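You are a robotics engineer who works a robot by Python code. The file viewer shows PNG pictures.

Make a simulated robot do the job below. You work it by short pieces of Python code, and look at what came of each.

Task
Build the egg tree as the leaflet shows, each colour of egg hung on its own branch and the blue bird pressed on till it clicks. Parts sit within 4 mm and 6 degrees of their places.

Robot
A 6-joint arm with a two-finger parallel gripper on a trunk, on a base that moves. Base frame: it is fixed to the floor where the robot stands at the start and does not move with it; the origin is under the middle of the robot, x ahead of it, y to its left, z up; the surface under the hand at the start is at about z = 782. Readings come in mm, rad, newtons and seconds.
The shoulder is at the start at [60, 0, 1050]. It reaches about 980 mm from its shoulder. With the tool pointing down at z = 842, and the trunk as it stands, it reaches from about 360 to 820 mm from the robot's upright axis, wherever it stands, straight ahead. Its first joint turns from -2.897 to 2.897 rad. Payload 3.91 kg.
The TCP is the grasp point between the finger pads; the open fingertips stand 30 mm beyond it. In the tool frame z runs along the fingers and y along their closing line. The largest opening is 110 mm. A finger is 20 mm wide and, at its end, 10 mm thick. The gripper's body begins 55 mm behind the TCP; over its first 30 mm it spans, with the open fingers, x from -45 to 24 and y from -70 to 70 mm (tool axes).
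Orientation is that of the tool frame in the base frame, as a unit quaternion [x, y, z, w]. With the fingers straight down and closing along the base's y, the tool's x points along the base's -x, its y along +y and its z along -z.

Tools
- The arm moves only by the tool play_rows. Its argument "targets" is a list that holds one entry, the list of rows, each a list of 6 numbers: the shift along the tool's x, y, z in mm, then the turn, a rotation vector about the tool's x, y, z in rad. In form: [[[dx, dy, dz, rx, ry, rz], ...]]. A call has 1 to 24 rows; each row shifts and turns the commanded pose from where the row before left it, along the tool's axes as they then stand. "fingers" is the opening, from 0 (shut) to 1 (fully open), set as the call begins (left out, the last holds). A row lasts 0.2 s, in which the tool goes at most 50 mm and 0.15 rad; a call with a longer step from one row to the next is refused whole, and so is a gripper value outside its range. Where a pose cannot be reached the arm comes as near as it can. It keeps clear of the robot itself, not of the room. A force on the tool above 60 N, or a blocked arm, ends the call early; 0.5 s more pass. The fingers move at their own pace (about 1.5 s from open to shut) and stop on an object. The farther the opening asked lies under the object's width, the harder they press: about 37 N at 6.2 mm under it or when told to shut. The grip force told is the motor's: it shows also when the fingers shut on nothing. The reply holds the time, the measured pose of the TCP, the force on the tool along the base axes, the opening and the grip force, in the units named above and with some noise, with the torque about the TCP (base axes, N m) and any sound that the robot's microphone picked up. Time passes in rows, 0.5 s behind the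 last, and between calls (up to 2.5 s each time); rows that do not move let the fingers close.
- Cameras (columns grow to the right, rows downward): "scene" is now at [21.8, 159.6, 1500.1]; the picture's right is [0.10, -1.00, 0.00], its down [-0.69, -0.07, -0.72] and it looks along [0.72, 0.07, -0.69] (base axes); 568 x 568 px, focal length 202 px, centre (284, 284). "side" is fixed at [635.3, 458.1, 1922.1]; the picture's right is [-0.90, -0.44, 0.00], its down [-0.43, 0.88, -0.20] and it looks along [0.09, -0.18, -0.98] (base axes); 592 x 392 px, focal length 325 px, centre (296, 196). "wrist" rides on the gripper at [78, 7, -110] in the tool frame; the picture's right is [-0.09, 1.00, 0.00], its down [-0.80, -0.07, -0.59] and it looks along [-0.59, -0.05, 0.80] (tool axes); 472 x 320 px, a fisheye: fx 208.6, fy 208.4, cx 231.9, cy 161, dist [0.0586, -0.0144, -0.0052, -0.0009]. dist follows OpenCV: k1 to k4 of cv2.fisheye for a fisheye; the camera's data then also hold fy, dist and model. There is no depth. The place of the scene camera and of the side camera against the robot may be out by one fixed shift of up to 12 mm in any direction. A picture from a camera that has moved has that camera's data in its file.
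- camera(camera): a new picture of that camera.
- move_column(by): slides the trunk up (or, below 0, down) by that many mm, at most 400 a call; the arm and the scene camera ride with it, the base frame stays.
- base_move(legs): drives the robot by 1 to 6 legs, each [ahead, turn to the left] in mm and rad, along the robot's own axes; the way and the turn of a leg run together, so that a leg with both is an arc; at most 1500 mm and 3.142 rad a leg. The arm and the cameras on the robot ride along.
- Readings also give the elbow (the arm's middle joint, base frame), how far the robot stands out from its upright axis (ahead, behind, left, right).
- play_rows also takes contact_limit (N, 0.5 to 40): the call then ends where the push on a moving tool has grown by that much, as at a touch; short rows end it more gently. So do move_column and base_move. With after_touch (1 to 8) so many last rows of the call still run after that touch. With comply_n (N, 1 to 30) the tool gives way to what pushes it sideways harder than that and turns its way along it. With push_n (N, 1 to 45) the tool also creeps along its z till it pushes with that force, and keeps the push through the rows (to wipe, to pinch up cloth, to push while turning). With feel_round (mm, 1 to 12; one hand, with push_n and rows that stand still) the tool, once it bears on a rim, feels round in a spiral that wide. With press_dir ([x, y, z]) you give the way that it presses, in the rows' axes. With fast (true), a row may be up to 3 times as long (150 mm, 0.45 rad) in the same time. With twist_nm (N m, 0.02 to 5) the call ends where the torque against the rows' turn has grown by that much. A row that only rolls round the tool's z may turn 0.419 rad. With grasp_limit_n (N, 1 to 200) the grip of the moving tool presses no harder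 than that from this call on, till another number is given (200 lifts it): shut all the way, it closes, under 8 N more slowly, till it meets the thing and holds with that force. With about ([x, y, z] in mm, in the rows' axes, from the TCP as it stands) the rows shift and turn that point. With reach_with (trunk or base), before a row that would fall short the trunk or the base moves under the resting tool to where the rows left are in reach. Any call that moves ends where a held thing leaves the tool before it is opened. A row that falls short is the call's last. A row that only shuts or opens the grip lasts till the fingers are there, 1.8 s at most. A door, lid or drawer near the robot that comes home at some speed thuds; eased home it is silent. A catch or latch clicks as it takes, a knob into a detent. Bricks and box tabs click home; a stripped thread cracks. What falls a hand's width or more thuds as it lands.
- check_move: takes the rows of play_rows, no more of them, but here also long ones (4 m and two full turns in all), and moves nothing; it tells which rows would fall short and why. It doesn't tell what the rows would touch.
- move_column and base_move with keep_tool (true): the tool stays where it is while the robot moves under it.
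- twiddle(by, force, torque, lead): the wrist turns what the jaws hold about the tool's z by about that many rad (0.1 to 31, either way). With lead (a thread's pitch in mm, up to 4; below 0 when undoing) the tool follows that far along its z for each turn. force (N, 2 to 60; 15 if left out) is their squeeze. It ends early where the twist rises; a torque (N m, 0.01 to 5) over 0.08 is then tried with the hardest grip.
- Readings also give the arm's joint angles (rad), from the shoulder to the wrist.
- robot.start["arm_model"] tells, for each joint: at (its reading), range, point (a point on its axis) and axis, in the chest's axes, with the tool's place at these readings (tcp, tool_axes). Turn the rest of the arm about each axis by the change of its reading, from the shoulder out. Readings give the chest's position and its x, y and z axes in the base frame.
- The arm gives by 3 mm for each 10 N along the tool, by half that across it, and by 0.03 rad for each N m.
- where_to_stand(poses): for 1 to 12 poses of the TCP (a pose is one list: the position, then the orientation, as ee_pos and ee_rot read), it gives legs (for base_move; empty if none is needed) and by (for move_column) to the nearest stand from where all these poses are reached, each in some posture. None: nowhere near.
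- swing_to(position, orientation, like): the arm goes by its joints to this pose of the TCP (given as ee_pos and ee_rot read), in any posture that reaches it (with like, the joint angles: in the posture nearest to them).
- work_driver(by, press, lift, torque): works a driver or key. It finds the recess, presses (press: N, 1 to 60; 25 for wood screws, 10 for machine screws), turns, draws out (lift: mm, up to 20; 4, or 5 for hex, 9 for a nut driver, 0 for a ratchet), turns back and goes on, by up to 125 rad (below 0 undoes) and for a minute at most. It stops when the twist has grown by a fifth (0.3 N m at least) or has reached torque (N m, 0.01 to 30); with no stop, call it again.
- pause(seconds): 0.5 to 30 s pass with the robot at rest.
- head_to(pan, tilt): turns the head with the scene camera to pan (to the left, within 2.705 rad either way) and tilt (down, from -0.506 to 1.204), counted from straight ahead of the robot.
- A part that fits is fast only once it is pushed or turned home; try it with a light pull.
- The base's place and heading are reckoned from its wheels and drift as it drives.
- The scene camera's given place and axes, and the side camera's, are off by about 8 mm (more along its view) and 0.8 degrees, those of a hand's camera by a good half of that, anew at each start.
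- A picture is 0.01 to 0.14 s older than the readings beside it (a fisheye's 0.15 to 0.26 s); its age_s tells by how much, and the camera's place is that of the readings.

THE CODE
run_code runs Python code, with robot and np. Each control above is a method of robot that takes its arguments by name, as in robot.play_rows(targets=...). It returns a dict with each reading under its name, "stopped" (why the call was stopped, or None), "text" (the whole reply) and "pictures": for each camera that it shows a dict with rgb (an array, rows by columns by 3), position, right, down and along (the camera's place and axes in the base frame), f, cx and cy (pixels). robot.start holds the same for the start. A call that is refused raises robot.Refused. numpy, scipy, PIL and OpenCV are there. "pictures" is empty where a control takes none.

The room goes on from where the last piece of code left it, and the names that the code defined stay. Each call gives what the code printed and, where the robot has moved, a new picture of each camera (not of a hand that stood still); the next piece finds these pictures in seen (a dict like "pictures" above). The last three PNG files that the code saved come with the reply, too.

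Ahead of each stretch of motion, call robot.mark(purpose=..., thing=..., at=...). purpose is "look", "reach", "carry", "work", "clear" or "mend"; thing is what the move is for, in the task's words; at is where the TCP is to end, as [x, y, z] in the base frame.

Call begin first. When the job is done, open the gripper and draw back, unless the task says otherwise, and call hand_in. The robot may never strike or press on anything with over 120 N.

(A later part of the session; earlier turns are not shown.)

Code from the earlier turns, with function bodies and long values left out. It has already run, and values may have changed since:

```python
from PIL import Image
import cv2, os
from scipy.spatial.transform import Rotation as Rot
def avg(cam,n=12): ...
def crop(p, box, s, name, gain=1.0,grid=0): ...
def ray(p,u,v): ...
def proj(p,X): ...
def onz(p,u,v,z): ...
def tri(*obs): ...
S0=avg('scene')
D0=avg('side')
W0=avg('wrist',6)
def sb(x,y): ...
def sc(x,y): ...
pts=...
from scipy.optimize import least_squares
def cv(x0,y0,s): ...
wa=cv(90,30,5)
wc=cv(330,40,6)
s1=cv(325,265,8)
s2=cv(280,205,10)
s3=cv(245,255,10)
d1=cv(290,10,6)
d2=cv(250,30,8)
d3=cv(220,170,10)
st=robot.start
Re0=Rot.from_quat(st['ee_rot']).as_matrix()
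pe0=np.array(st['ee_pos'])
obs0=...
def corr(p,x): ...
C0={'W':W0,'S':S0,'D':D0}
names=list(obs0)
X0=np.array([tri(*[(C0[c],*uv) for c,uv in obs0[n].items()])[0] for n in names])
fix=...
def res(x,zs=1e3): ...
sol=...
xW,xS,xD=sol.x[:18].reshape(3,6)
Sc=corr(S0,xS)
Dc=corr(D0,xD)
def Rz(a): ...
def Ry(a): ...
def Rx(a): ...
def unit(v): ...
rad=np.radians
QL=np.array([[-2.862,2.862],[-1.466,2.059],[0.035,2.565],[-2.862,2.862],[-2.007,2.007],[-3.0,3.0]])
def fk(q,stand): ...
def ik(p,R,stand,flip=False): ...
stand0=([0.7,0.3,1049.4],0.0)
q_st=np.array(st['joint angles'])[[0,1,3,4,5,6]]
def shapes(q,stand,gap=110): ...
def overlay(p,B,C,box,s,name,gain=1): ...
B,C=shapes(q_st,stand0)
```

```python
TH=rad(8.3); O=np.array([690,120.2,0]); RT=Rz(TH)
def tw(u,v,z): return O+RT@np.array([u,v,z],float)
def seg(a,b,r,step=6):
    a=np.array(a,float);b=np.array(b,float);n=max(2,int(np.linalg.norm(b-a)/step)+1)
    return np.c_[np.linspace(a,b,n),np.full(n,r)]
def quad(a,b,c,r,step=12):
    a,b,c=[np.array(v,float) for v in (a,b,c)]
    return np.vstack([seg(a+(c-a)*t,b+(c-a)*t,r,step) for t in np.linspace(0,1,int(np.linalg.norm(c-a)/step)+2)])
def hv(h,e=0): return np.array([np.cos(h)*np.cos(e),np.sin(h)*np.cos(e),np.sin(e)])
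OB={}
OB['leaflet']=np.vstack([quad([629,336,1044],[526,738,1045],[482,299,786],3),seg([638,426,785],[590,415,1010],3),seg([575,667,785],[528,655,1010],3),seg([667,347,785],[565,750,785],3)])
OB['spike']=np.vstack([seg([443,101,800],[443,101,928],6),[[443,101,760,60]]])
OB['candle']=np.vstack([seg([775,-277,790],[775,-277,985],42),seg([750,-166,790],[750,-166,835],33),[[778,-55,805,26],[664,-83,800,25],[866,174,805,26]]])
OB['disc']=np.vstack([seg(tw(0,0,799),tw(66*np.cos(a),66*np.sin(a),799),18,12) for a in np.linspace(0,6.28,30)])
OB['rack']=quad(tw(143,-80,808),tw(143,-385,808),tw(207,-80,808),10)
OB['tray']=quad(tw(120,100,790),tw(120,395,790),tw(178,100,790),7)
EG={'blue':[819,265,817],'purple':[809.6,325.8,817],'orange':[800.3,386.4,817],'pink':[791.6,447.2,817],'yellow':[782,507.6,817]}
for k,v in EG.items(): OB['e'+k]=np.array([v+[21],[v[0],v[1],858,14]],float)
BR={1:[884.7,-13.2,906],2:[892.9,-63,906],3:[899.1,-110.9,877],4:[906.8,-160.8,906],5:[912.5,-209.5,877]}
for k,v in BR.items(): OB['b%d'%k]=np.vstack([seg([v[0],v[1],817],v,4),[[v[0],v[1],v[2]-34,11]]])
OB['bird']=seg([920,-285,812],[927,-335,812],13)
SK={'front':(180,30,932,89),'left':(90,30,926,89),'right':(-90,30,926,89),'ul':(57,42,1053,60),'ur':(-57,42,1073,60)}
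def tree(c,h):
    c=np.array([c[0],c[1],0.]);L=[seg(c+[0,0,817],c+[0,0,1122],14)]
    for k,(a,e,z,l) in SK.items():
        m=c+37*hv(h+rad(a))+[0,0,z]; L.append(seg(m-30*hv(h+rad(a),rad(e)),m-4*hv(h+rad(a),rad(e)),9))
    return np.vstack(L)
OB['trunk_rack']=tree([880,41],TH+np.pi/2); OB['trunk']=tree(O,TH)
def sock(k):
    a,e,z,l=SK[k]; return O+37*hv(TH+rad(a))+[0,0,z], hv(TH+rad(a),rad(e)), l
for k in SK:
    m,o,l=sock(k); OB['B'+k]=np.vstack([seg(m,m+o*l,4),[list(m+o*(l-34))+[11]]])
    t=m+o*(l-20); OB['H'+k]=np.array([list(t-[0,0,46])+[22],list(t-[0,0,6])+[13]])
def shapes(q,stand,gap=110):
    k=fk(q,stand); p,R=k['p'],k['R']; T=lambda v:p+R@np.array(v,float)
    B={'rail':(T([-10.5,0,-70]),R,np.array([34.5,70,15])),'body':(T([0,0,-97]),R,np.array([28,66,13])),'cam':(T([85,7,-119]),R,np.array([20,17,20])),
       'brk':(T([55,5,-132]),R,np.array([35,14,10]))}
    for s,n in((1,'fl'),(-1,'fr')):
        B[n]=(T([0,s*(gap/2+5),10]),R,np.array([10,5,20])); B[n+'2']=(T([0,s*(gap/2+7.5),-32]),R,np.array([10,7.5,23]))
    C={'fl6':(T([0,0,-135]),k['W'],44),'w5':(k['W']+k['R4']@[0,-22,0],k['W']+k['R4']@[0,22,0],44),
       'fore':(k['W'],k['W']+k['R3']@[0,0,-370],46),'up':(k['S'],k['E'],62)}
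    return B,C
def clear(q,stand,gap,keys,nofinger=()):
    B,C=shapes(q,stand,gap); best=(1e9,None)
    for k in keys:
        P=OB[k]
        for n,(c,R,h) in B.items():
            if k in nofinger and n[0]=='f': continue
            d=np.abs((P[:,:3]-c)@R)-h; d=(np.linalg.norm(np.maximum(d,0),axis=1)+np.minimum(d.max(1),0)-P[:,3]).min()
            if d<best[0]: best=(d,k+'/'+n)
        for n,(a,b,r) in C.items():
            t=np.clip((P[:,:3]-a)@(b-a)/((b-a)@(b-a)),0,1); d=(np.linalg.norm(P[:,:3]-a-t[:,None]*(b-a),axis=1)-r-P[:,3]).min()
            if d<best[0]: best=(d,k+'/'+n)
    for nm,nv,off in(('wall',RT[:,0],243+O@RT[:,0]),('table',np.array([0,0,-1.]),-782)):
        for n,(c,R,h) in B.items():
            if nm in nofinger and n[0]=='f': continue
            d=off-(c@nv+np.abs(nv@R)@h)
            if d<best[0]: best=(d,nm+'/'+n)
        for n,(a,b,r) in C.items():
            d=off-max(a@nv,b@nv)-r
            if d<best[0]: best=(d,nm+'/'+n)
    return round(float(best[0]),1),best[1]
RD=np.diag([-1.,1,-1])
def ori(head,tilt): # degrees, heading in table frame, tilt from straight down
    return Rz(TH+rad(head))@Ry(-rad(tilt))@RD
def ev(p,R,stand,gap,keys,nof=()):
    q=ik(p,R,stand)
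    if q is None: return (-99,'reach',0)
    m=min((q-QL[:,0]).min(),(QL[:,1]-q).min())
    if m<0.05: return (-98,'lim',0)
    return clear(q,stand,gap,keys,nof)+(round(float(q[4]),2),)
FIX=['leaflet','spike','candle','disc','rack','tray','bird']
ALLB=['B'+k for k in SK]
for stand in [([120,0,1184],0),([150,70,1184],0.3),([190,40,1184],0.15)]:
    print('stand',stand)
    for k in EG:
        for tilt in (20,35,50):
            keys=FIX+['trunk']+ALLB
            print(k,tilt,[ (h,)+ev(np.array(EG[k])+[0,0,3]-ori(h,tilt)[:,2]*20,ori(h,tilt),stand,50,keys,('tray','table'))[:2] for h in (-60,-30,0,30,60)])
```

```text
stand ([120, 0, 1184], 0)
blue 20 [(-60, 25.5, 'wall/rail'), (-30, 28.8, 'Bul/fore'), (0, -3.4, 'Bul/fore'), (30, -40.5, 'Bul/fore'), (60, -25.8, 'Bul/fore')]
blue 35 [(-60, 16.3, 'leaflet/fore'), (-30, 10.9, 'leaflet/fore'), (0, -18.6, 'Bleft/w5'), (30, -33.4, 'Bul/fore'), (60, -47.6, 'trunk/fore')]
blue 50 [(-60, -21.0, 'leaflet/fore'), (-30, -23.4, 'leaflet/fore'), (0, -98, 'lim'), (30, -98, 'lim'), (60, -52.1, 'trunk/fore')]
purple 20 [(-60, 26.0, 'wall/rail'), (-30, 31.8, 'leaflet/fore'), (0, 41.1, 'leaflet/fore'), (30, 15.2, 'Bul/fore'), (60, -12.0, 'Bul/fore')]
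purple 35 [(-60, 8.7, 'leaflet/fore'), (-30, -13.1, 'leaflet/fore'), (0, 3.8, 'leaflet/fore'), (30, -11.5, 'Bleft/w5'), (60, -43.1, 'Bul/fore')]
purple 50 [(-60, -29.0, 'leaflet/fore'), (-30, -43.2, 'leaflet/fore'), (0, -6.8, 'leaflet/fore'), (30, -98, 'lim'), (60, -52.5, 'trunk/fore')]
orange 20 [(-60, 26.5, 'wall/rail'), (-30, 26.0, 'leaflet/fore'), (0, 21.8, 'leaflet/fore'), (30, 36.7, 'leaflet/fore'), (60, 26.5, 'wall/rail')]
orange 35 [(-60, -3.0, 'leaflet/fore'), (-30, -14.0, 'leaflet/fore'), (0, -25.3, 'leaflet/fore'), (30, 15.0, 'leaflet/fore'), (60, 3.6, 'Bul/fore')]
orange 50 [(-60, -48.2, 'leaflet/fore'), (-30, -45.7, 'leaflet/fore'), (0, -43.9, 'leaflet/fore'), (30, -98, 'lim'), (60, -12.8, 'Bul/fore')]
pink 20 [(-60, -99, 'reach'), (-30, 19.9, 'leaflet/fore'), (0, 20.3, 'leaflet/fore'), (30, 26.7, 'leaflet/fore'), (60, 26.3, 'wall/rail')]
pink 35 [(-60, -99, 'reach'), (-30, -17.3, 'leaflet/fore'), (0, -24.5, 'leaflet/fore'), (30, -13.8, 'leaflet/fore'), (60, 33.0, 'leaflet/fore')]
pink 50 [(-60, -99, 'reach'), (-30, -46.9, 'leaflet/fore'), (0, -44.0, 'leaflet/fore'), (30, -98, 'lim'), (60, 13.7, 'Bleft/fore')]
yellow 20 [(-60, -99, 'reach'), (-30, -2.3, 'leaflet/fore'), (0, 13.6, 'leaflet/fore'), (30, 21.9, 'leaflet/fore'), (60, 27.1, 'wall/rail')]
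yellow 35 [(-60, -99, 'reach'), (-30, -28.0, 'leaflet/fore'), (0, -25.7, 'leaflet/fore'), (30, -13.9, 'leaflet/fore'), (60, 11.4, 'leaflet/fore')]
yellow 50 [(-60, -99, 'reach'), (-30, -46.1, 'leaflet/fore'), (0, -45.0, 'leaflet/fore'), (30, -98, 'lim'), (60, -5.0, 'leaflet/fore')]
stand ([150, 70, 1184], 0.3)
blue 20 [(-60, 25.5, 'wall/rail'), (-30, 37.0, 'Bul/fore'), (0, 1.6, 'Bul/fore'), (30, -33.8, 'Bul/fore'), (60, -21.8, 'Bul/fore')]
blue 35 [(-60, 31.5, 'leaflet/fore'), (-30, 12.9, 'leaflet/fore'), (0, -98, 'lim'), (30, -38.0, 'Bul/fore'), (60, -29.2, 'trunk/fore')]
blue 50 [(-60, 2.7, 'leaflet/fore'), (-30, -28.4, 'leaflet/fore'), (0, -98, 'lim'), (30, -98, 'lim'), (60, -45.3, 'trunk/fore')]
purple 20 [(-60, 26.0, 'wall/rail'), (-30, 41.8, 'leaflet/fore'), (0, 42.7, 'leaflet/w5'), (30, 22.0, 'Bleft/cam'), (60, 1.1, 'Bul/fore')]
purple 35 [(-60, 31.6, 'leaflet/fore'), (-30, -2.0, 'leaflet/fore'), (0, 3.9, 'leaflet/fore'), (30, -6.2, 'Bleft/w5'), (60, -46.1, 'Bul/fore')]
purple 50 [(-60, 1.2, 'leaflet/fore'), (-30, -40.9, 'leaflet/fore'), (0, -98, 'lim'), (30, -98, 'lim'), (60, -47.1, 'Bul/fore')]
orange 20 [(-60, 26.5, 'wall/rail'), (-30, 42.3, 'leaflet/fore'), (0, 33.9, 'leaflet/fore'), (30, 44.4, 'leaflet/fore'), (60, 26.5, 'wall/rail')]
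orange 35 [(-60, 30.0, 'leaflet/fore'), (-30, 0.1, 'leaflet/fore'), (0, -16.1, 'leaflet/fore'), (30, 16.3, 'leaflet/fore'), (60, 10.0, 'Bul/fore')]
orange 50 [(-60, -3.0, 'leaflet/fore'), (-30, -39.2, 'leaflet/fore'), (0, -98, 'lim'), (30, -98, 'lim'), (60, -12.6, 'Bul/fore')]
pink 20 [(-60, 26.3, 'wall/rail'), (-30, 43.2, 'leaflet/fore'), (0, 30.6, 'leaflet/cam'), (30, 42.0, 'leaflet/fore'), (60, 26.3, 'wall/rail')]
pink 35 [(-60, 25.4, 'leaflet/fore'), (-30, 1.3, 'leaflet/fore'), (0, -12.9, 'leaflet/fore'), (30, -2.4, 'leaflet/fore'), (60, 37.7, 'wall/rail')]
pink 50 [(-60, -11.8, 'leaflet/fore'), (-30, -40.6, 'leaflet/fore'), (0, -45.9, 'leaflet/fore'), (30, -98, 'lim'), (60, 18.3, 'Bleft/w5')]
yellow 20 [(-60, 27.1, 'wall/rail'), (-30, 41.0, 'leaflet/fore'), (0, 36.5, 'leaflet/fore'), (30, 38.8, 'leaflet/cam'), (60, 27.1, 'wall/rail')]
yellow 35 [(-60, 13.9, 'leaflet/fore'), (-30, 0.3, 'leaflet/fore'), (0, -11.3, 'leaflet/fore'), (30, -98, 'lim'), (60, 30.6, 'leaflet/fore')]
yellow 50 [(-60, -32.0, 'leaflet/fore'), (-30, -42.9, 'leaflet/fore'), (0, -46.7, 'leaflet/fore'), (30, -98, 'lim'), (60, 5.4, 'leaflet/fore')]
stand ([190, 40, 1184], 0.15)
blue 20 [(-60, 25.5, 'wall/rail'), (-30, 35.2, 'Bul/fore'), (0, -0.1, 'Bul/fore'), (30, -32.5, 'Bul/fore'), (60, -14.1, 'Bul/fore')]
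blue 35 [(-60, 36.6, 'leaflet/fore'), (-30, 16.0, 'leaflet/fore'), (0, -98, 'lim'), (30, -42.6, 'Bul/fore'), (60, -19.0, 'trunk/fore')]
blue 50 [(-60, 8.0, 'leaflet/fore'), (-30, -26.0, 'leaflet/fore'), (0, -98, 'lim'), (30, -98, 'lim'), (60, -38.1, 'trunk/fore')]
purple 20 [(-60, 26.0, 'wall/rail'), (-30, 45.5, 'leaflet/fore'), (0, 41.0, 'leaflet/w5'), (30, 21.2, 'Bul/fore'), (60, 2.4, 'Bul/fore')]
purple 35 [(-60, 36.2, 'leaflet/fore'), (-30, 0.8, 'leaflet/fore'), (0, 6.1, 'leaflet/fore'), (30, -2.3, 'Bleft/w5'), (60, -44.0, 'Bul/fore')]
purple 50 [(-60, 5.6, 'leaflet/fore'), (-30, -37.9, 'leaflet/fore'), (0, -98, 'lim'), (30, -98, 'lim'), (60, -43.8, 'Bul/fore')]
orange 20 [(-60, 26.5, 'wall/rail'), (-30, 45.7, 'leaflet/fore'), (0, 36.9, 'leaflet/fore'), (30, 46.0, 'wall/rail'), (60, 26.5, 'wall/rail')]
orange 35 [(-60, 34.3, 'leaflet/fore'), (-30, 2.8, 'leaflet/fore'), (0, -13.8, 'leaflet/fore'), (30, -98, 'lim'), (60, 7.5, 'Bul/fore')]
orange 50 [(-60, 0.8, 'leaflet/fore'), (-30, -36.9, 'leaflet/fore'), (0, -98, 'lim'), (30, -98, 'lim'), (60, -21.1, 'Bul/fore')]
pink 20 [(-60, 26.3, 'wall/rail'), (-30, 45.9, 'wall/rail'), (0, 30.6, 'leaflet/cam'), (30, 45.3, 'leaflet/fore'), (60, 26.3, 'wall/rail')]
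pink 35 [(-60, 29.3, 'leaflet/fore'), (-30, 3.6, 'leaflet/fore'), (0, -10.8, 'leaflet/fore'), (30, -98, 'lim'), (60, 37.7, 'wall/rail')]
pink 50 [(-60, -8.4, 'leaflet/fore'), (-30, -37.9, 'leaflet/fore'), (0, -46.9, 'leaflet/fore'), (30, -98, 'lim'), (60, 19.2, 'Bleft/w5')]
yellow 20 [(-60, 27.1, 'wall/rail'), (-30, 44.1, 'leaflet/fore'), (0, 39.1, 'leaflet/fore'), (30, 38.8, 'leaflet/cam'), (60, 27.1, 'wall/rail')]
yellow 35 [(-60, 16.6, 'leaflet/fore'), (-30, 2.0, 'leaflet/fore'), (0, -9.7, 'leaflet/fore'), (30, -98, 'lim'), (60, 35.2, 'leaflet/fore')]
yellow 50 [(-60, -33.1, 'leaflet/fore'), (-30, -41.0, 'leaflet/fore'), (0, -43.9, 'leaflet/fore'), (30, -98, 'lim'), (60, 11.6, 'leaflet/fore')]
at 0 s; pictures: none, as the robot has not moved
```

```python
HANG={'blue':'right','purple':'ul','orange':'ur','pink':'left','yellow':'front'}
def rodR(d,alpha,phi):
    # tool orientation with rod insertion dir d = cos a z + sin a x ; phi=0: w is the downward perpendicular
    m=unit(np.array([0,0,-1.])+d*d[2]); s=np.cross(m,d); w=np.cos(rad(phi))*m+np.sin(rad(phi))*s
    a=rad(alpha); z=np.cos(a)*d+np.sin(a)*w; x=np.sin(a)*d-np.cos(a)*w
    return np.stack([x,np.cross(z,x),z],1)
for stand in [([120,0,1184],0),([180,15,1184],0.145)]:
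    print('stand',stand)
    for k,b in HANG.items():
        out=[]
        m,o,l=sock(b)
        for tilt in (15,20,25,30,35,40):
            for h in range(-60,61,15):
                keys=FIX+['trunk']+ALLB
                a=ev(np.array(EG[k])-ori(h,tilt)[:,2]*20,ori(h,tilt),stand,50,keys,('tray','table'))
                for fl in (180,0):
                    h2=(h+SK[b][0]+fl+180)%360-180; R=ori(h2,tilt); e=m+o*(l-15)-[0,0,44]
                    c=ev(e-R[:,2]*20,R,stand,50,keys,('B'+b,))
                    out.append((min(a[0],c[0]),tilt,h,h2,a,c))
        out.sort(key=lambda t:-t[0]); print(k); [print('   ',t) for t in out[:3]]
    for b in SK:
        m,o,l=sock(b)
        for al in (35,50):
            out=[]
            for ph in range(-150,151,30):
                R=rodR(-o,al,ph); keys=FIX+['trunk']
                c=min([ev(m+o*(l-10+s)-R[:,2]*18,R,stand,25,keys) for s in (0,35)],key=lambda t:t[0])
                if c[0]>10: out.append((ph,)+c)
            print(b,al,out)
    print('trunk',[(t,h,ev(np.array([880,41,975]),ori(h,t),stand,60,FIX+['trunk_rack','b1','b2'],('trunk_rack',)),ev(np.array([690,120,975]),ori(h-90,t),stand,60,FIX+['trunk'],('trunk',))) for t in (60,75) for h in (45,60)])
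    print('bird',[(t,h,ev(np.array([923,-305,812])-ori(h,t)[:,2]*20,ori(h,t),stand,45,FIX[:-1],('table',)),ev(np.array([690,120,1150])-ori(h,t)[:,2]*20,ori(h,t),stand,45,FIX+ALLB)) for t in (0,20,40) for h in (90,-90)])
```

```text
stand ([120, 0, 1184], 0)
blue
    (23.1, 30, -60, 30, (29.2, 'leaflet/fore', 0.82), (23.1, 'trunk/fl', 0.37))
    (21.8, 30, -45, 45, (23.5, 'leaflet/fore', 0.63), (21.8, 'Bright/rail', 0.46))
    (21.6, 25, -60, 30, (29.3, 'wall/rail', 0.79), (21.6, 'Bright/rail', 0.29))
purple
    (17.5, 25, 15, -108, (33.8, 'Bul/fore', 0.14), (17.5, 'Bul/rail', 1.2))
    (17.3, 25, 0, -123, (26.3, 'leaflet/fore', 0.24), (17.3, 'Bul/rail', 1.3))
    (16.5, 20, -15, -138, (32.0, 'leaflet/fore', 0.44), (16.5, 'Bul/rail', 1.27))
orange
    (16.5, 20, -15, 108, (21.2, 'leaflet/fore', 0.54), (16.5, 'Bur/rail', 1.08))
    (16.5, 20, 15, 138, (24.6, 'leaflet/fore', 0.36), (16.5, 'Bur/rail', 1.25))
    (16.4, 20, 0, 123, (20.1, 'leaflet/fore', 0.43), (16.4, 'Bur/rail', 1.17))
pink
    (20.4, 20, 60, -30, (26.3, 'wall/rail', 0.57), (20.4, 'Bleft/rail', 0.35))
    (20.3, 25, 60, -30, (30.1, 'wall/rail', 0.48), (20.3, 'leaflet/body', 0.37))
    (18.9, 15, 45, -45, (28.8, 'wall/rail', 0.62), (18.9, 'Bleft/rail', 0.45))
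yellow
    (21.6, 25, 60, 60, (25.4, 'leaflet/fore', 0.53), (21.6, 'Bfront/rail', 0.4))
    (20.4, 20, 60, 60, (27.1, 'wall/rail', 0.65), (20.4, 'Bfront/rail', 0.32))
    (19.5, 20, 45, 45, (25.3, 'leaflet/fore', 0.57), (19.5, 'Bfront/rail', 0.26))
front 35 []
front 50 [(-120, 26.3, 'spike/rail', 1.76), (-90, 54.2, 'spike/rail', 1.28), (-60, 59.8, 'trunk/fr', 0.84), (-30, 58.3, 'trunk/cam', 0.43), (30, 49.7, 'trunk/cam', 0.5), (60, 59.8, 'trunk/fr', 0.88), (90, 36.5, 'spike/rail', 1.24)]
left 35 [(30, 17.7, 'leaflet/rail', 1.36), (60, 29.3, 'leaflet/rail', 1.75)]
left 50 [(-30, 15.2, 'leaflet/rail', 0.48), (30, 38.2, 'leaflet/rail', 1.32), (60, 42.0, 'wall/w5', 1.86)]
right 35 [(-90, 57.8, 'wall/w5', 1.86), (-60, 59.6, 'trunk/fr', 1.57), (-30, 59.6, 'trunk/fl', 1.2), (0, 45.7, 'trunk/cam', 0.83), (30, 59.6, 'trunk/fr', 0.64), (60, 59.6, 'trunk/fr', 0.8), (90, 59.6, 'trunk/fl', 1.12), (120, 57.4, 'candle/w5', 1.43)]
right 50 [(-60, 43.2, 'wall/w5', 1.75), (-30, 41.9, 'trunk/cam', 1.2), (30, 45.0, 'trunk/rail', 0.33), (60, 59.8, 'trunk/fr', 0.74), (90, 59.8, 'trunk/fr', 1.22), (120, 59.8, 'trunk/fr', 1.57), (150, 17.3, 'candle/cam', 1.85)]
ul 35 [(-90, 31.4, 'trunk/fr', 1.38), (-60, 31.4, 'trunk/fr', 1.11), (-30, 31.4, 'trunk/fl', 1.01), (0, 31.4, 'trunk/fr', 1.17), (30, 31.4, 'trunk/fr', 1.49)]
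ul 50 [(-90, 31.7, 'trunk/fl', 1.29), (-60, 31.7, 'trunk/fr', 0.88), (-30, 31.7, 'trunk/fl', 0.66), (0, 31.7, 'trunk/fr', 0.91), (30, 31.7, 'trunk/fl', 1.38)]
ur 35 [(-30, 31.4, 'trunk/fr', 1.5), (0, 31.4, 'trunk/fl', 1.16), (30, 31.4, 'trunk/fr', 0.96), (60, 31.4, 'trunk/fr', 1.02), (90, 31.4, 'trunk/fl', 1.28), (120, 31.4, 'trunk/fl', 1.59)]
ur 50 [(-30, 31.7, 'trunk/fr', 1.43), (0, 31.7, 'trunk/fr', 0.94), (30, 31.7, 'trunk/fl', 0.61), (60, 31.7, 'trunk/fl', 0.78), (90, 31.7, 'trunk/fr', 1.19), (120, 31.7, 'trunk/fr', 1.6)]
trunk [(60, 45, (10.6, 'trunk_rack/rail', 0.88), (10.5, 'trunk/rail', 0.98)), (60, 60, (11.2, 'trunk_rack/rail', 1.07), (-98, 'lim', 0)), (75, 45, (15.8, 'wall/fr', 1.13), (-98, 'lim', 0)), (75, 60, (16.0, 'wall/fr', 1.27), (-98, 'lim', 0))]
bird [(0, 90, (-99, 'reach', 0), (50.9, 'Bur/fr', 1.01)), (0, -90, (-99, 'reach', 0), (50.9, 'Bur/fl', 1.01)), (20, 90, (-99, 'reach', 0), (51.2, 'Bur/fr', 1.04)), (20, -90, (-99, 'reach', 0), (52.6, 'Bur/fl', 1.11)), (40, 90, (-99, 'reach', 0), (53.6, 'Bur/fr', 1.18)), (40, -90, (3.8, 'wall/rail', 0.96), (54.9, 'Bur/fl', 1.29))]
stand ([180, 15, 1184], 0.145)
blue
    (23.1, 30, -60, 30, (33.1, 'wall/rail', 0.7), (23.1, 'trunk/fl', 0.43))
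    (22.7, 35, -60, 30, (31.2, 'leaflet/fore', 0.76), (22.7, 'trunk/fl', 0.54))
    (21.8, 30, -45, 45, (32.5, 'leaflet/fore', 0.55), (21.8, 'Bright/rail', 0.48))
purple
    (17.5, 25, -15, -138, (22.9, 'leaflet/fore', 0.3), (17.5, 'Bul/rail', 1.24))
    (17.5, 25, 15, -108, (20.7, 'Bleft/w5', 0.05), (17.5, 'Bul/rail', 1.08))
    (17.3, 25, 0, -123, (31.2, 'leaflet/fore', 0.17), (17.3, 'Bul/rail', 1.17))
orange
    (17.5, 25, -15, 108, (19.2, 'leaflet/fore', 0.37), (17.5, 'Bur/rail', 1.06))
    (17.5, 25, 15, 138, (19.5, 'leaflet/fore', 0.09), (17.5, 'Bur/rail', 1.23))
    (16.5, 20, -15, 108, (34.9, 'leaflet/fore', 0.4), (16.5, 'Bur/rail', 1.0))
pink
    (21.3, 30, -45, -135, (21.3, 'leaflet/fore', 0.83), (21.8, 'Bleft/rail', 1.09))
    (20.4, 20, 60, -30, (26.3, 'wall/rail', 0.39), (20.4, 'Bleft/rail', 0.29))
    (20.4, 25, -45, -135, (33.5, 'leaflet/fore', 0.8), (20.4, 'Bleft/rail', 0.99))
yellow
    (21.6, 25, -60, -60, (21.6, 'leaflet/fore', 1.16), (21.6, 'Bfront/rail', 0.43))
    (20.4, 20, -60, -60, (27.1, 'wall/rail', 1.1), (20.4, 'Bfront/rail', 0.34))
    (20.4, 20, 60, 60, (27.1, 'wall/rail', 0.44), (20.4, 'Bfront/rail', 0.32))
front 35 []
front 50 []
left 35 [(30, 17.7, 'leaflet/rail', 1.23), (60, 29.3, 'leaflet/rail', 1.59), (90, 36.6, 'leaflet/rail', 1.89)]
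left 50 [(-30, 15.2, 'leaflet/rail', 0.44), (30, 38.2, 'leaflet/rail', 1.18), (60, 41.5, 'wall/w5', 1.66)]
right 35 [(-90, 56.5, 'wall/w5', 1.73), (-60, 59.6, 'trunk/fr', 1.45), (-30, 59.6, 'trunk/fl', 1.1), (0, 45.7, 'trunk/cam', 0.76), (30, 59.6, 'trunk/fr', 0.63), (60, 59.6, 'trunk/fl', 0.83), (90, 59.6, 'trunk/fl', 1.14), (120, 56.3, 'candle/w5', 1.44)]
right 50 [(-60, 42.3, 'wall/w5', 1.6), (-30, 41.9, 'trunk/cam', 1.08), (30, 45.0, 'trunk/rail', 0.34), (60, 59.8, 'trunk/fl', 0.81), (90, 59.8, 'trunk/fr', 1.26), (120, 59.8, 'trunk/fl', 1.58), (150, 17.3, 'candle/cam', 1.85)]
ul 35 [(-90, 31.4, 'trunk/fr', 1.33), (-60, 31.4, 'trunk/fl', 1.05), (-30, 31.4, 'trunk/fl', 0.93), (0, 31.4, 'trunk/fl', 1.06), (30, 31.4, 'trunk/fr', 1.36)]
ul 50 [(-90, 31.7, 'trunk/fl', 1.27), (-60, 31.7, 'trunk/fl', 0.85), (-30, 31.7, 'trunk/fl', 0.59), (0, 31.7, 'trunk/fl', 0.81), (30, 31.7, 'trunk/fr', 1.26)]
ur 35 [(-30, 31.4, 'trunk/fl', 1.38), (0, 31.4, 'trunk/fr', 1.07), (30, 31.4, 'trunk/fr', 0.9), (60, 31.4, 'trunk/fr', 1.0), (90, 31.4, 'trunk/fl', 1.27), (120, 31.4, 'trunk/fr', 1.57), (150, 31.4, 'trunk/fl', 1.85)]
ur 50 [(-30, 31.7, 'trunk/fl', 1.31), (0, 31.7, 'trunk/fl', 0.85), (30, 31.7, 'trunk/fl', 0.57), (60, 31.7, 'trunk/fl', 0.79), (90, 31.7, 'trunk/fr', 1.21), (120, 31.7, 'trunk/fr', 1.61)]
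trunk [(60, 45, (10.6, 'trunk_rack/rail', 0.92), (-98, 'lim', 0)), (60, 60, (11.2, 'trunk_rack/rail', 1.07), (-98, 'lim', 0)), (75, 45, (15.8, 'wall/fr', 1.19), (-98, 'lim', 0)), (75, 60, (16.0, 'wall/fr', 1.3), (-98, 'lim', 0))]
bird [(0, 90, (3.8, 'wall/rail', 1.22), (50.9, 'Bur/fr', 0.95)), (0, -90, (3.8, 'wall/rail', 1.22), (50.9, 'Bur/fl', 0.95)), (20, 90, (-99, 'reach', 0), (51.2, 'Bur/fr', 0.99)), (20, -90, (3.8, 'wall/rail', 0.8), (52.6, 'Bur/fl', 1.04)), (40, 90, (-99, 'reach', 0), (53.6, 'Bur/fr', 1.15)), (40, -90, (3.8, 'wall/rail', 0.76), (54.9, 'Bur/fl', 1.23))]
at 0 s; pictures: none, as the robot has not moved
```

```python
from scipy.spatial.transform import Slerp
from scipy.ndimage import gaussian_filter1d
last=dict(st)
def upd(r,show=True):
    global last
    last={k:v for k,v in r.items() if k!='pictures'}
    if show: print('t',r['t'],'pos',r['ee_pos'],'F',r['wrist_force'],'T',r['ft_torque'],'gap',r['finger_gap'],r['finger_force'],'q',r['joint angles'],'chest',r['chest position'],'stopped',r['stopped'],{k:v for k,v in last.items() if k not in st})
    return r
def cur(): return np.array(last['ee_pos'],float),Rot.from_quat(last['ee_rot']).as_matrix()
def curstand():
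    a=np.array(last['chest axes']); return (list(last['chest position']),float(np.arctan2(a[0][1],a[0][0])))
def curq(): return np.array(last['joint angles'])[[0,1,3,4,5,6]]
robot.mark(purpose='reach',thing='trunk of the egg tree',at=[876,40,1115])
r=upd(robot.base_move(legs=[[80,0]]))
print(r['text'])
```

```text
t 1.4 pos [490.4, -270.1, 1044.3] F [-0.2, 0.8, -0.2] T [0.0, 0.02, 0.02] gap 110.0 0.0 q [0.665, 0.199, 0.0, 1.991, 0.0, 0.951, -0.665] chest [84.5, 0.2, 1050.0] stopped None {}
t: 1.4
ee_pos: [490.4, -270.1, 1044.3]
ee_rot: [0.0, 1.0, 0.0, 0.0]
wrist_force: [-0.2, 0.8, -0.2]
ft_torque: [0.0, 0.02, 0.02]
finger_gap: 110.0
finger_force: 0.0
joint angles: [0.665, 0.199, 0.0, 1.991, 0.0, 0.951, -0.665]
elbow: [233.6, -69.5, 1434.7]
trunk travel left (down, up): [-475.0, 135.0]
robot x, y, heading: [82.7, -2.4, -0.004]
stands out: [465.0, 260.0, 263.0, 341.0]
chest position: [84.5, 0.2, 1050.0]
chest axes: [[1.0, -0.0001, -0.0005], [0.0001, 1.0, 0.0], [0.0005, 0.0, 1.0]]
head pan, tilt: [0.098, 0.761]
at 1 s; pictures: scene, wrist, side
```

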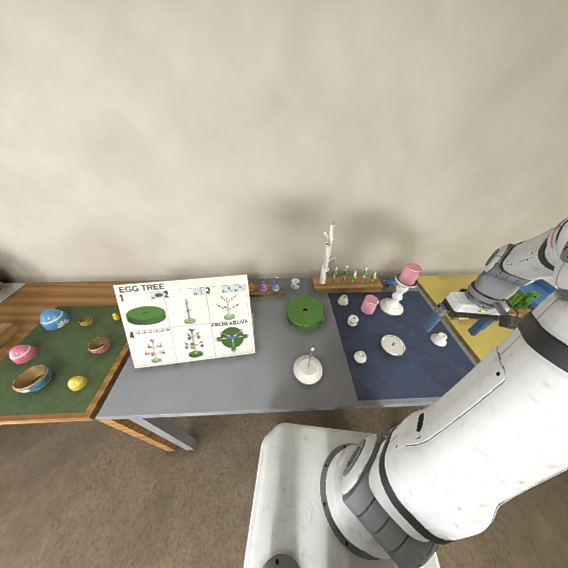

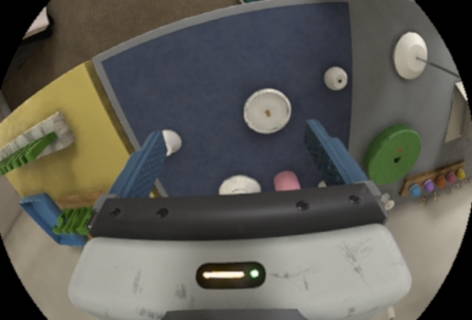

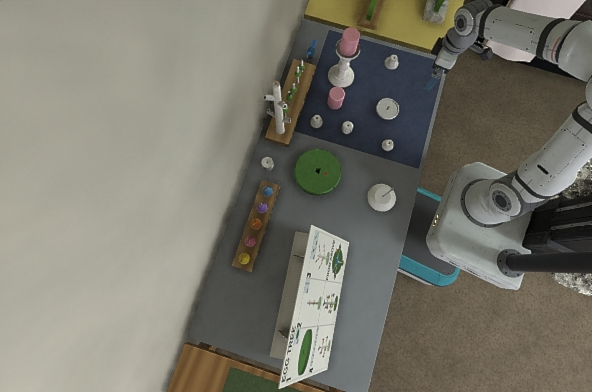

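```python
for i in range(3):
    p=robot.camera(camera='wrist')['pictures']['wrist']; print(p['position'],p['right'],p['along'],p['age_s'])
S1=avg('scene'); W1=avg('wrist',8)
print(S1['position'],S1['along'],fk(curq(),curstand())['p'])
crop(S1,(170,315,260,368),14,'a.png',0.9)
crop(S1,(282,215,392,335),10,'b.png',0.95,grid=10)
def path(wps,v=36,w=0.12,start=None,round_=30):
    """wps: list of (p,R). returns dense poses, eased, corners rounded"""
    p0,R0=start or cur(); Ps=[p0]+[np.array(a,float) for a,b in wps]; Rs=[R0]+[b for a,b in wps]
    L=[max(np.linalg.norm(Ps[i+1]-Ps[i])/v,Rot.from_matrix(Rs[i].T@Rs[i+1]).magnitude()/w,1e-3) for i in range(len(wps))]
    s=np.r_[0,np.cumsum(L)]; sl=Slerp(s,Rot.from_matrix(Rs)); Ps=np.array(Ps)
    n=int(np.ceil(s[-1]+1.0)) if s[-1]>1 else (2 if s[-1]>0.3 else 1)
    wt=np.ones(n)
    if n>2: wt[0]=wt[-1]=0.5
    ss=np.minimum(np.cumsum(wt)/wt.sum()*s[-1],s[-1]); out=[]
    for x in ss:
        h=min(round_/v,x,s[-1]-x); xs=np.clip(x+np.linspace(-h,h,9),0,s[-1])
        out.append((np.array([np.interp(xs,s,Ps[:,k]).mean() for k in range(3)]),sl(xs).mean().as_matrix()))
    return out
def torows(poses,start=None):
    p,R=start or cur(); rows=[]
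    for p2,R2 in poses:
        rows.append([float(x) for x in np.r_[R.T@(p2-p),Rot.from_matrix(R.T@R2).as_rotvec()]]); p,R=p2,R2
    return rows
HELD=None
def vet(poses,keys,gap,nof=(),stand=None,held=None,hskip=(),verbose=True):
    stand=stand or curstand(); q=curq(); out=[]
    for i,(p,R) in enumerate(poses):
        c=[x for x in (ik(p,R,stand),ik(p,R,stand,True)) if x is not None]
        if not c: print(i,'unreachable',p); continue
        q2=min(c,key=lambda x:np.abs(x-q).sum()); dq=np.abs(q2-q).max(); q=q2
        m=min((q-QL[:,0]).min(),(QL[:,1]-q).min()); hc=None
        if held is not None:
            H=p+held[:,:3]@R.T
            hc=min([(round(float((np.linalg.norm(H[:,None]-OB[k][None,:,:3],axis=2)-held[:,3:4]-OB[k][None,:,3]).min()),1),k) for k in keys if k not in hskip])
        out.append((i,p.round(0),q.round(2),round(dq,2),round(m,2),clear(q,stand,gap,keys,nof),hc))
        if verbose: print(*out[-1])
    return out
def run(poses,fingers=None,**kw):
    rows=torows(poses)
    for i in range(0,len(rows),24):
        k=dict(kw)
        if fingers is not None: k['fingers']=fingers
        r=upd(robot.play_rows(targets=[rows[i:i+24]],**k))
        if r['stopped']: print(r['text']); break
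    return r
KEYS=FIX+['trunk_rack']+['b%d'%i for i in BR]+['e'+k for k in EG]
pa=path([([650,-10,1085],ori(20,22))])
vet(pa,KEYS,110);
print(robot.check_move(targets=[torows(pa)])['text'])
```

```text
[ 411.9 -264.3 1155.1] [ 0.088  0.996 -0.   ] [ 0.592 -0.053 -0.804] 0.196
[ 411.9 -264.3 1155.1] [ 0.088  0.996 -0.   ] [ 0.592 -0.053 -0.804] 0.196
[ 411.9 -264.3 1155.1] [ 0.088  0.996 -0.   ] [ 0.592 -0.053 -0.804] 0.196
[ 105.7  159.7 1500.1] [ 0.72   0.07  -0.691] [ 490.32  -271.036 1045.672]
0 [ 499. -256. 1047.] [ 0.63  0.19  2.    0.02  0.94 -0.67] 0.03 0.56 (206.0, 'table/up') None
1 [ 517. -227. 1051.] [ 0.57  0.17  2.02  0.06  0.91 -0.69] 0.06 0.55 (201.9, 'candle/fr') None
2 [ 535. -198. 1056.] [ 0.51  0.15  2.03  0.1   0.89 -0.7 ] 0.06 0.54 (180.9, 'candle/fr') None
3 [ 552. -169. 1060.] [ 0.44  0.14  2.03  0.14  0.87 -0.72] 0.06 0.53 (164.9, 'candle/fr') None
4 [ 570. -140. 1065.] [ 0.38  0.13  2.03  0.18  0.84 -0.73] 0.06 0.53 (155.4, 'candle/fr') None
5 [ 588. -111. 1069.] [ 0.31  0.13  2.02  0.21  0.82 -0.75] 0.06 0.54 (153.4, 'candle/fr') None
6 [ 606.  -82. 1074.] [ 0.25  0.14  2.01  0.25  0.79 -0.76] 0.06 0.56 (159.1, 'candle/fr') None
7 [ 623.  -53. 1078.] [ 0.19  0.15  1.99  0.28  0.76 -0.78] 0.06 0.57 (172.0, 'candle/fr') None
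8 [ 641.  -24. 1083.] [ 0.13  0.16  1.97  0.31  0.73 -0.8 ] 0.06 0.6 (188.6, 'candle/fr') None
9 [ 650.  -10. 1085.] [ 0.11  0.17  1.95  0.33  0.72 -0.81] 0.03 0.61 (177.9, 'trunk_rack/fr') None
every row is in reach
at 1 s; pictures: scene, wrist, side, a.png, b.png
```

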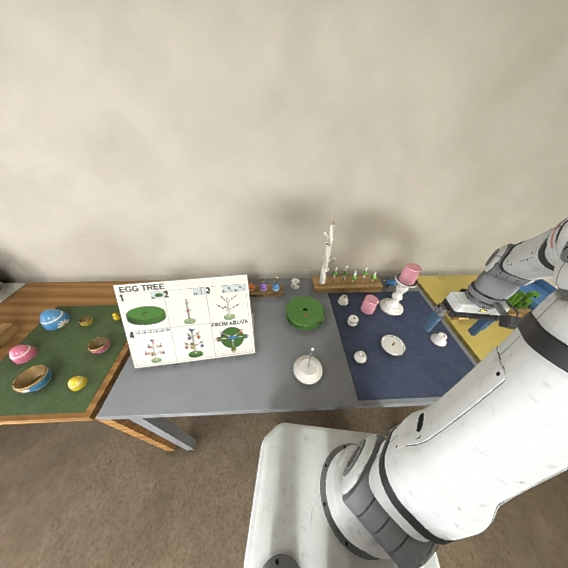

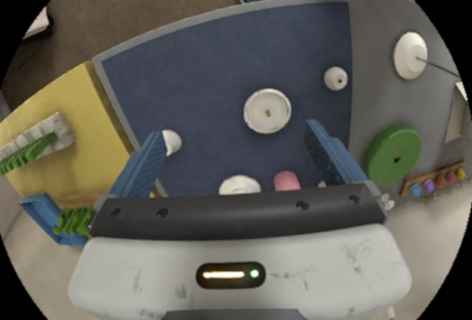

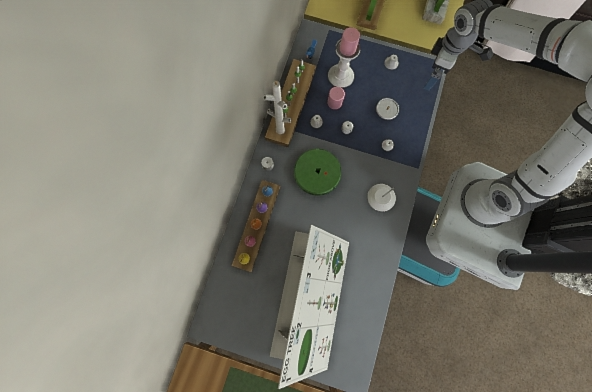

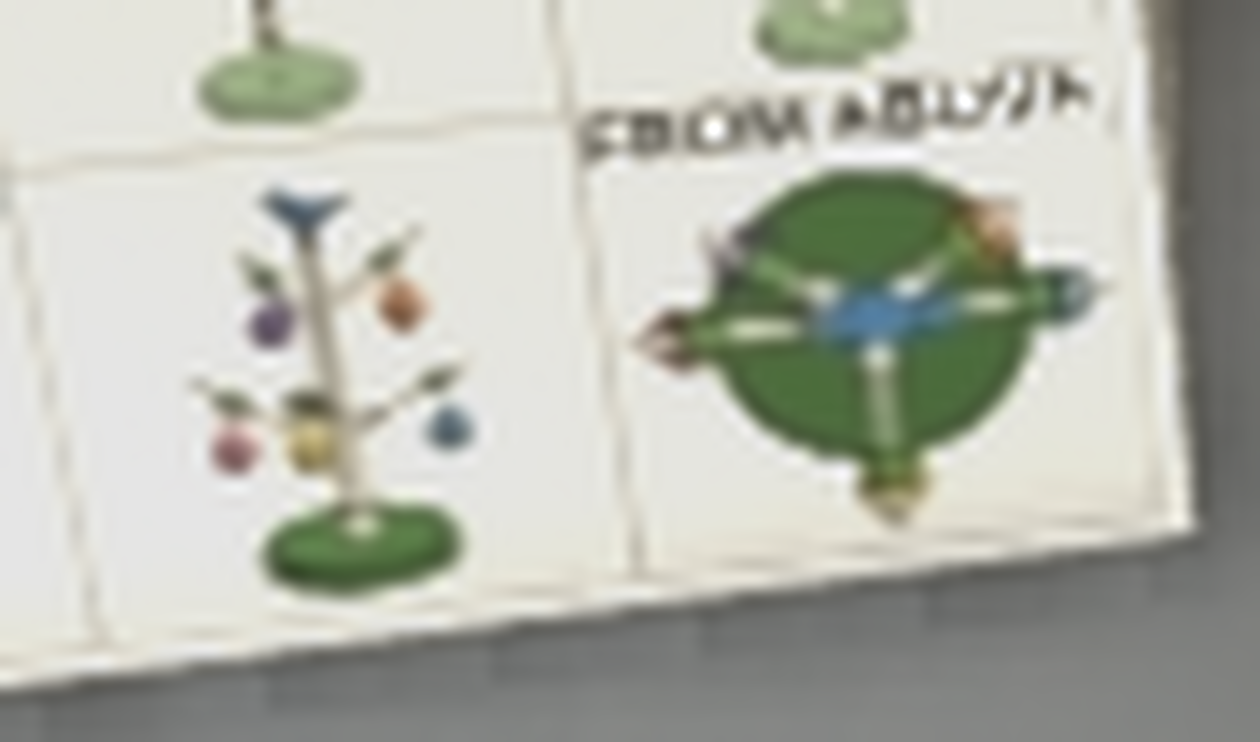

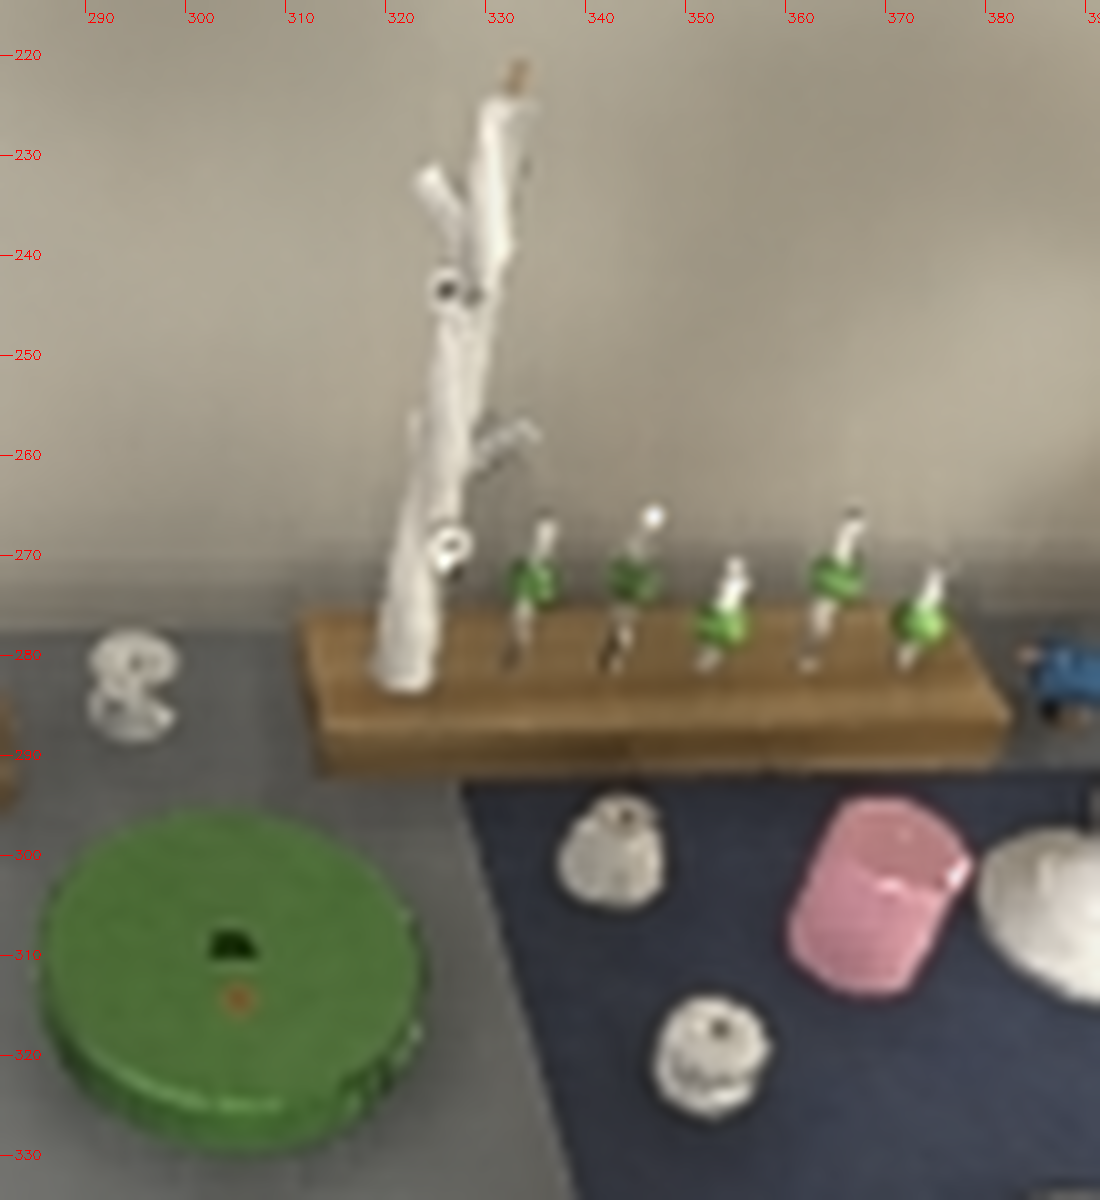

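```python
LOG=[]
def snap(n=8):
    p=avg('wrist',n); p['last']=dict(last); LOG.append(p); return p
W0['last']=dict(st); W1['last']=dict(last); LOG+= [W0,W1]
robot.mark(purpose='reach',thing='trunk of the egg tree',at=[876,40,1115])
r=run(path([([660,-20,1090],ori(15,22))]))
W2=snap()
print(r['ee_rot'],Rot.from_matrix(ori(15,22)).as_quat())
crop(W2,(100,20,472,220),4,'a.png',1.1,grid=20)
```

```text
t 3.9 pos [661.4, -20.3, 1092.8] F [-0.5, 0.4, 0.2] T [0.0, 0.05, 0.01] gap 110.0 0.1 q [0.113, 0.187, 0.0, 1.909, 0.279, 0.73, -0.7] chest [84.0, 0.2, 1050.0] stopped None {"joints allow a turn about the tool's z of": [3.665, -2.269]}
[-0.199, 0.961, 0.037, 0.186] [-0.198  0.961  0.039  0.187]
at 4 s; pictures: scene, wrist, side, a.png
```

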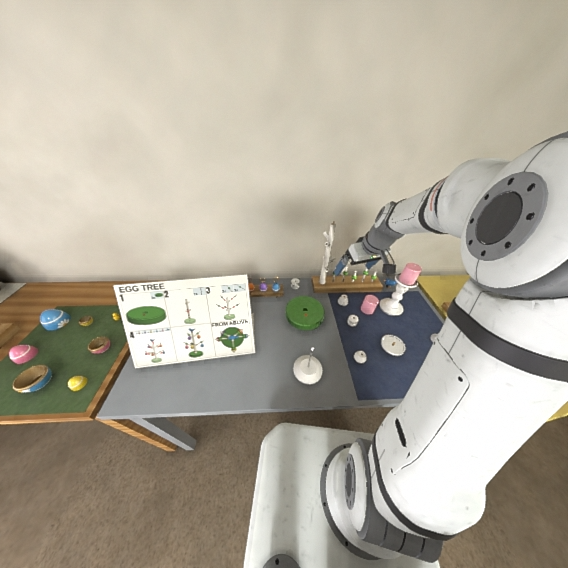

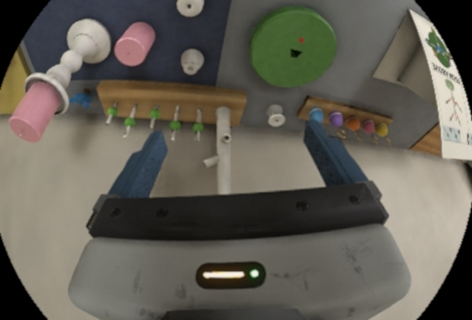

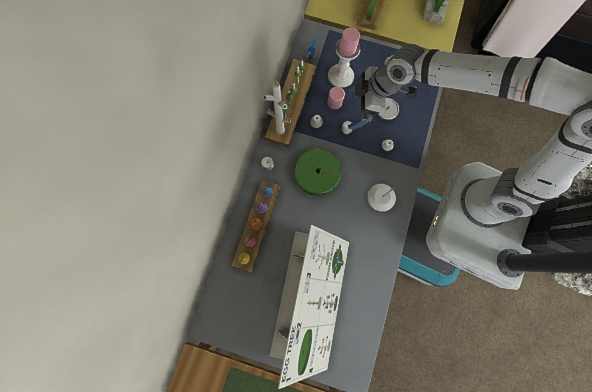

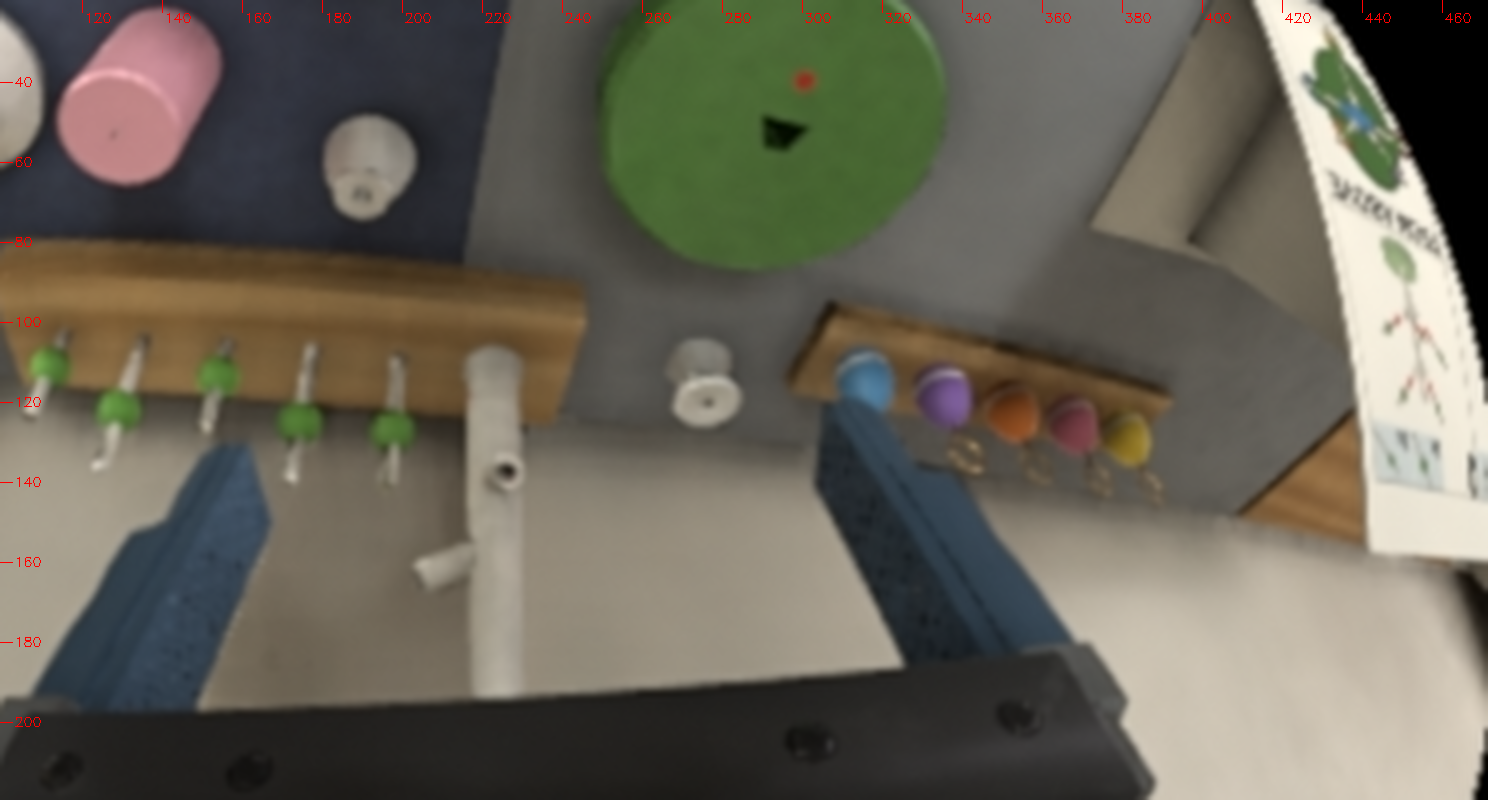

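```python
def camM(p): 
    M=np.stack([p['right'],p['down'],p['along']],1); U,_,Vt=np.linalg.svd(M); return U@Vt
def mount():
    Rs=[];ts=[];tf=[]
    for p in LOG:
        l=p['last']; R=Rot.from_quat(l['ee_rot']).as_matrix(); Rs.append(R.T@camM(p))
    Rm=Rot.from_matrix(Rs).mean().as_matrix()
    for p in LOG:
        l=p['last']; R=camM(p)@Rm.T; ts.append(R.T@(p['position']-np.array(l['ee_pos'])))
    return Rm,np.mean(ts,0),np.std(ts,0)
RM,TM,sd=mount(); print(RM,TM,sd)
TM=np.array([78*np.cos(rad(5)),78*np.sin(rad(5)),-110.])
def tcp(p): R=camM(p)@RM.T; return p['position']-R@TM,R
def cur(): return tcp(robot.camera(camera='wrist')['pictures']['wrist'])
print(cur())
Rg=ori(0,15); G=np.array([880,41.5,1103])-12*Rg[:,2]
pa=path([(G-62*Rg[:,2],Rg)])
vet(pa,KEYS,64);
r=run(pa,fingers=0.58)
W3=snap(); print(G-62*Rg[:,2],tcp(W3)[0])
crop(W3,(140,0,340,200),6,'a.png',1.1,grid=10)
crop(W2,(100,85,250,175),9,'b.png',1.1,grid=10)
```

```text
[[-0.088 -0.801 -0.592]
 [ 0.996 -0.071 -0.052]
 [-0.    -0.594  0.804]] [  78.055    6.236 -110.35 ] [0.309 0.63  0.343]
(array([ 661.574,  -21.246, 1092.722]), array([[-0.852, -0.396,  0.342],
       [-0.368,  0.918,  0.146],
       [-0.372, -0.002, -0.928]]))
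0 [ 676.  -17. 1099.] [ 0.1   0.21  1.85  0.25  0.76 -0.64] 0.06 0.71 (162.9, 'trunk_rack/fl') None
1 [ 704.   -8. 1110.] [ 0.07  0.27  1.74  0.2   0.82 -0.53] 0.12 0.83 (135.1, 'trunk_rack/fl') None
2 [ 733.    0. 1122.] [ 0.04  0.33  1.61  0.15  0.88 -0.43] 0.13 0.95 (109.8, 'trunk_rack/fl') None
3 [ 761.    9. 1134.] [ 0.02  0.4   1.48  0.12  0.96 -0.34] 0.14 1.05 (89.0, 'trunk_rack/fl') None
4 [ 790.   17. 1145.] [-0.    0.48  1.32  0.08  1.05 -0.27] 0.15 0.96 (66.7, 'trunk_rack/fl') None
5 [ 818.   26. 1157.] [-0.02  0.56  1.15  0.06  1.15 -0.19] 0.18 0.86 (40.9, 'trunk_rack/fl') None
6 [ 847.   34. 1169.] [-0.04  0.67  0.93  0.04  1.27 -0.13] 0.22 0.73 (26.5, 'trunk_rack/fl') None
7 [ 861.   39. 1174.] [-0.05  0.74  0.8   0.03  1.35 -0.1 ] 0.14 0.66 (26.6, 'trunk_rack/fr') None
t 6.0 pos [858.5, 37.4, 1173.4] F [0.1, 0.7, 0.4] T [-0.01, -0.01, 0.01] gap 63.5 0.1 q [-0.044, 0.728, 0.0, 0.813, 0.03, 1.337, -0.106] chest [84.1, 0.3, 1050.0] stopped None {"joints allow a turn about the tool's z of": [2.967, -2.793]}
[ 861.048   38.735 1174.479] [ 859.493   37.226 1173.004]
at 6 s; pictures: scene, wrist, side, a.png, b.png
```

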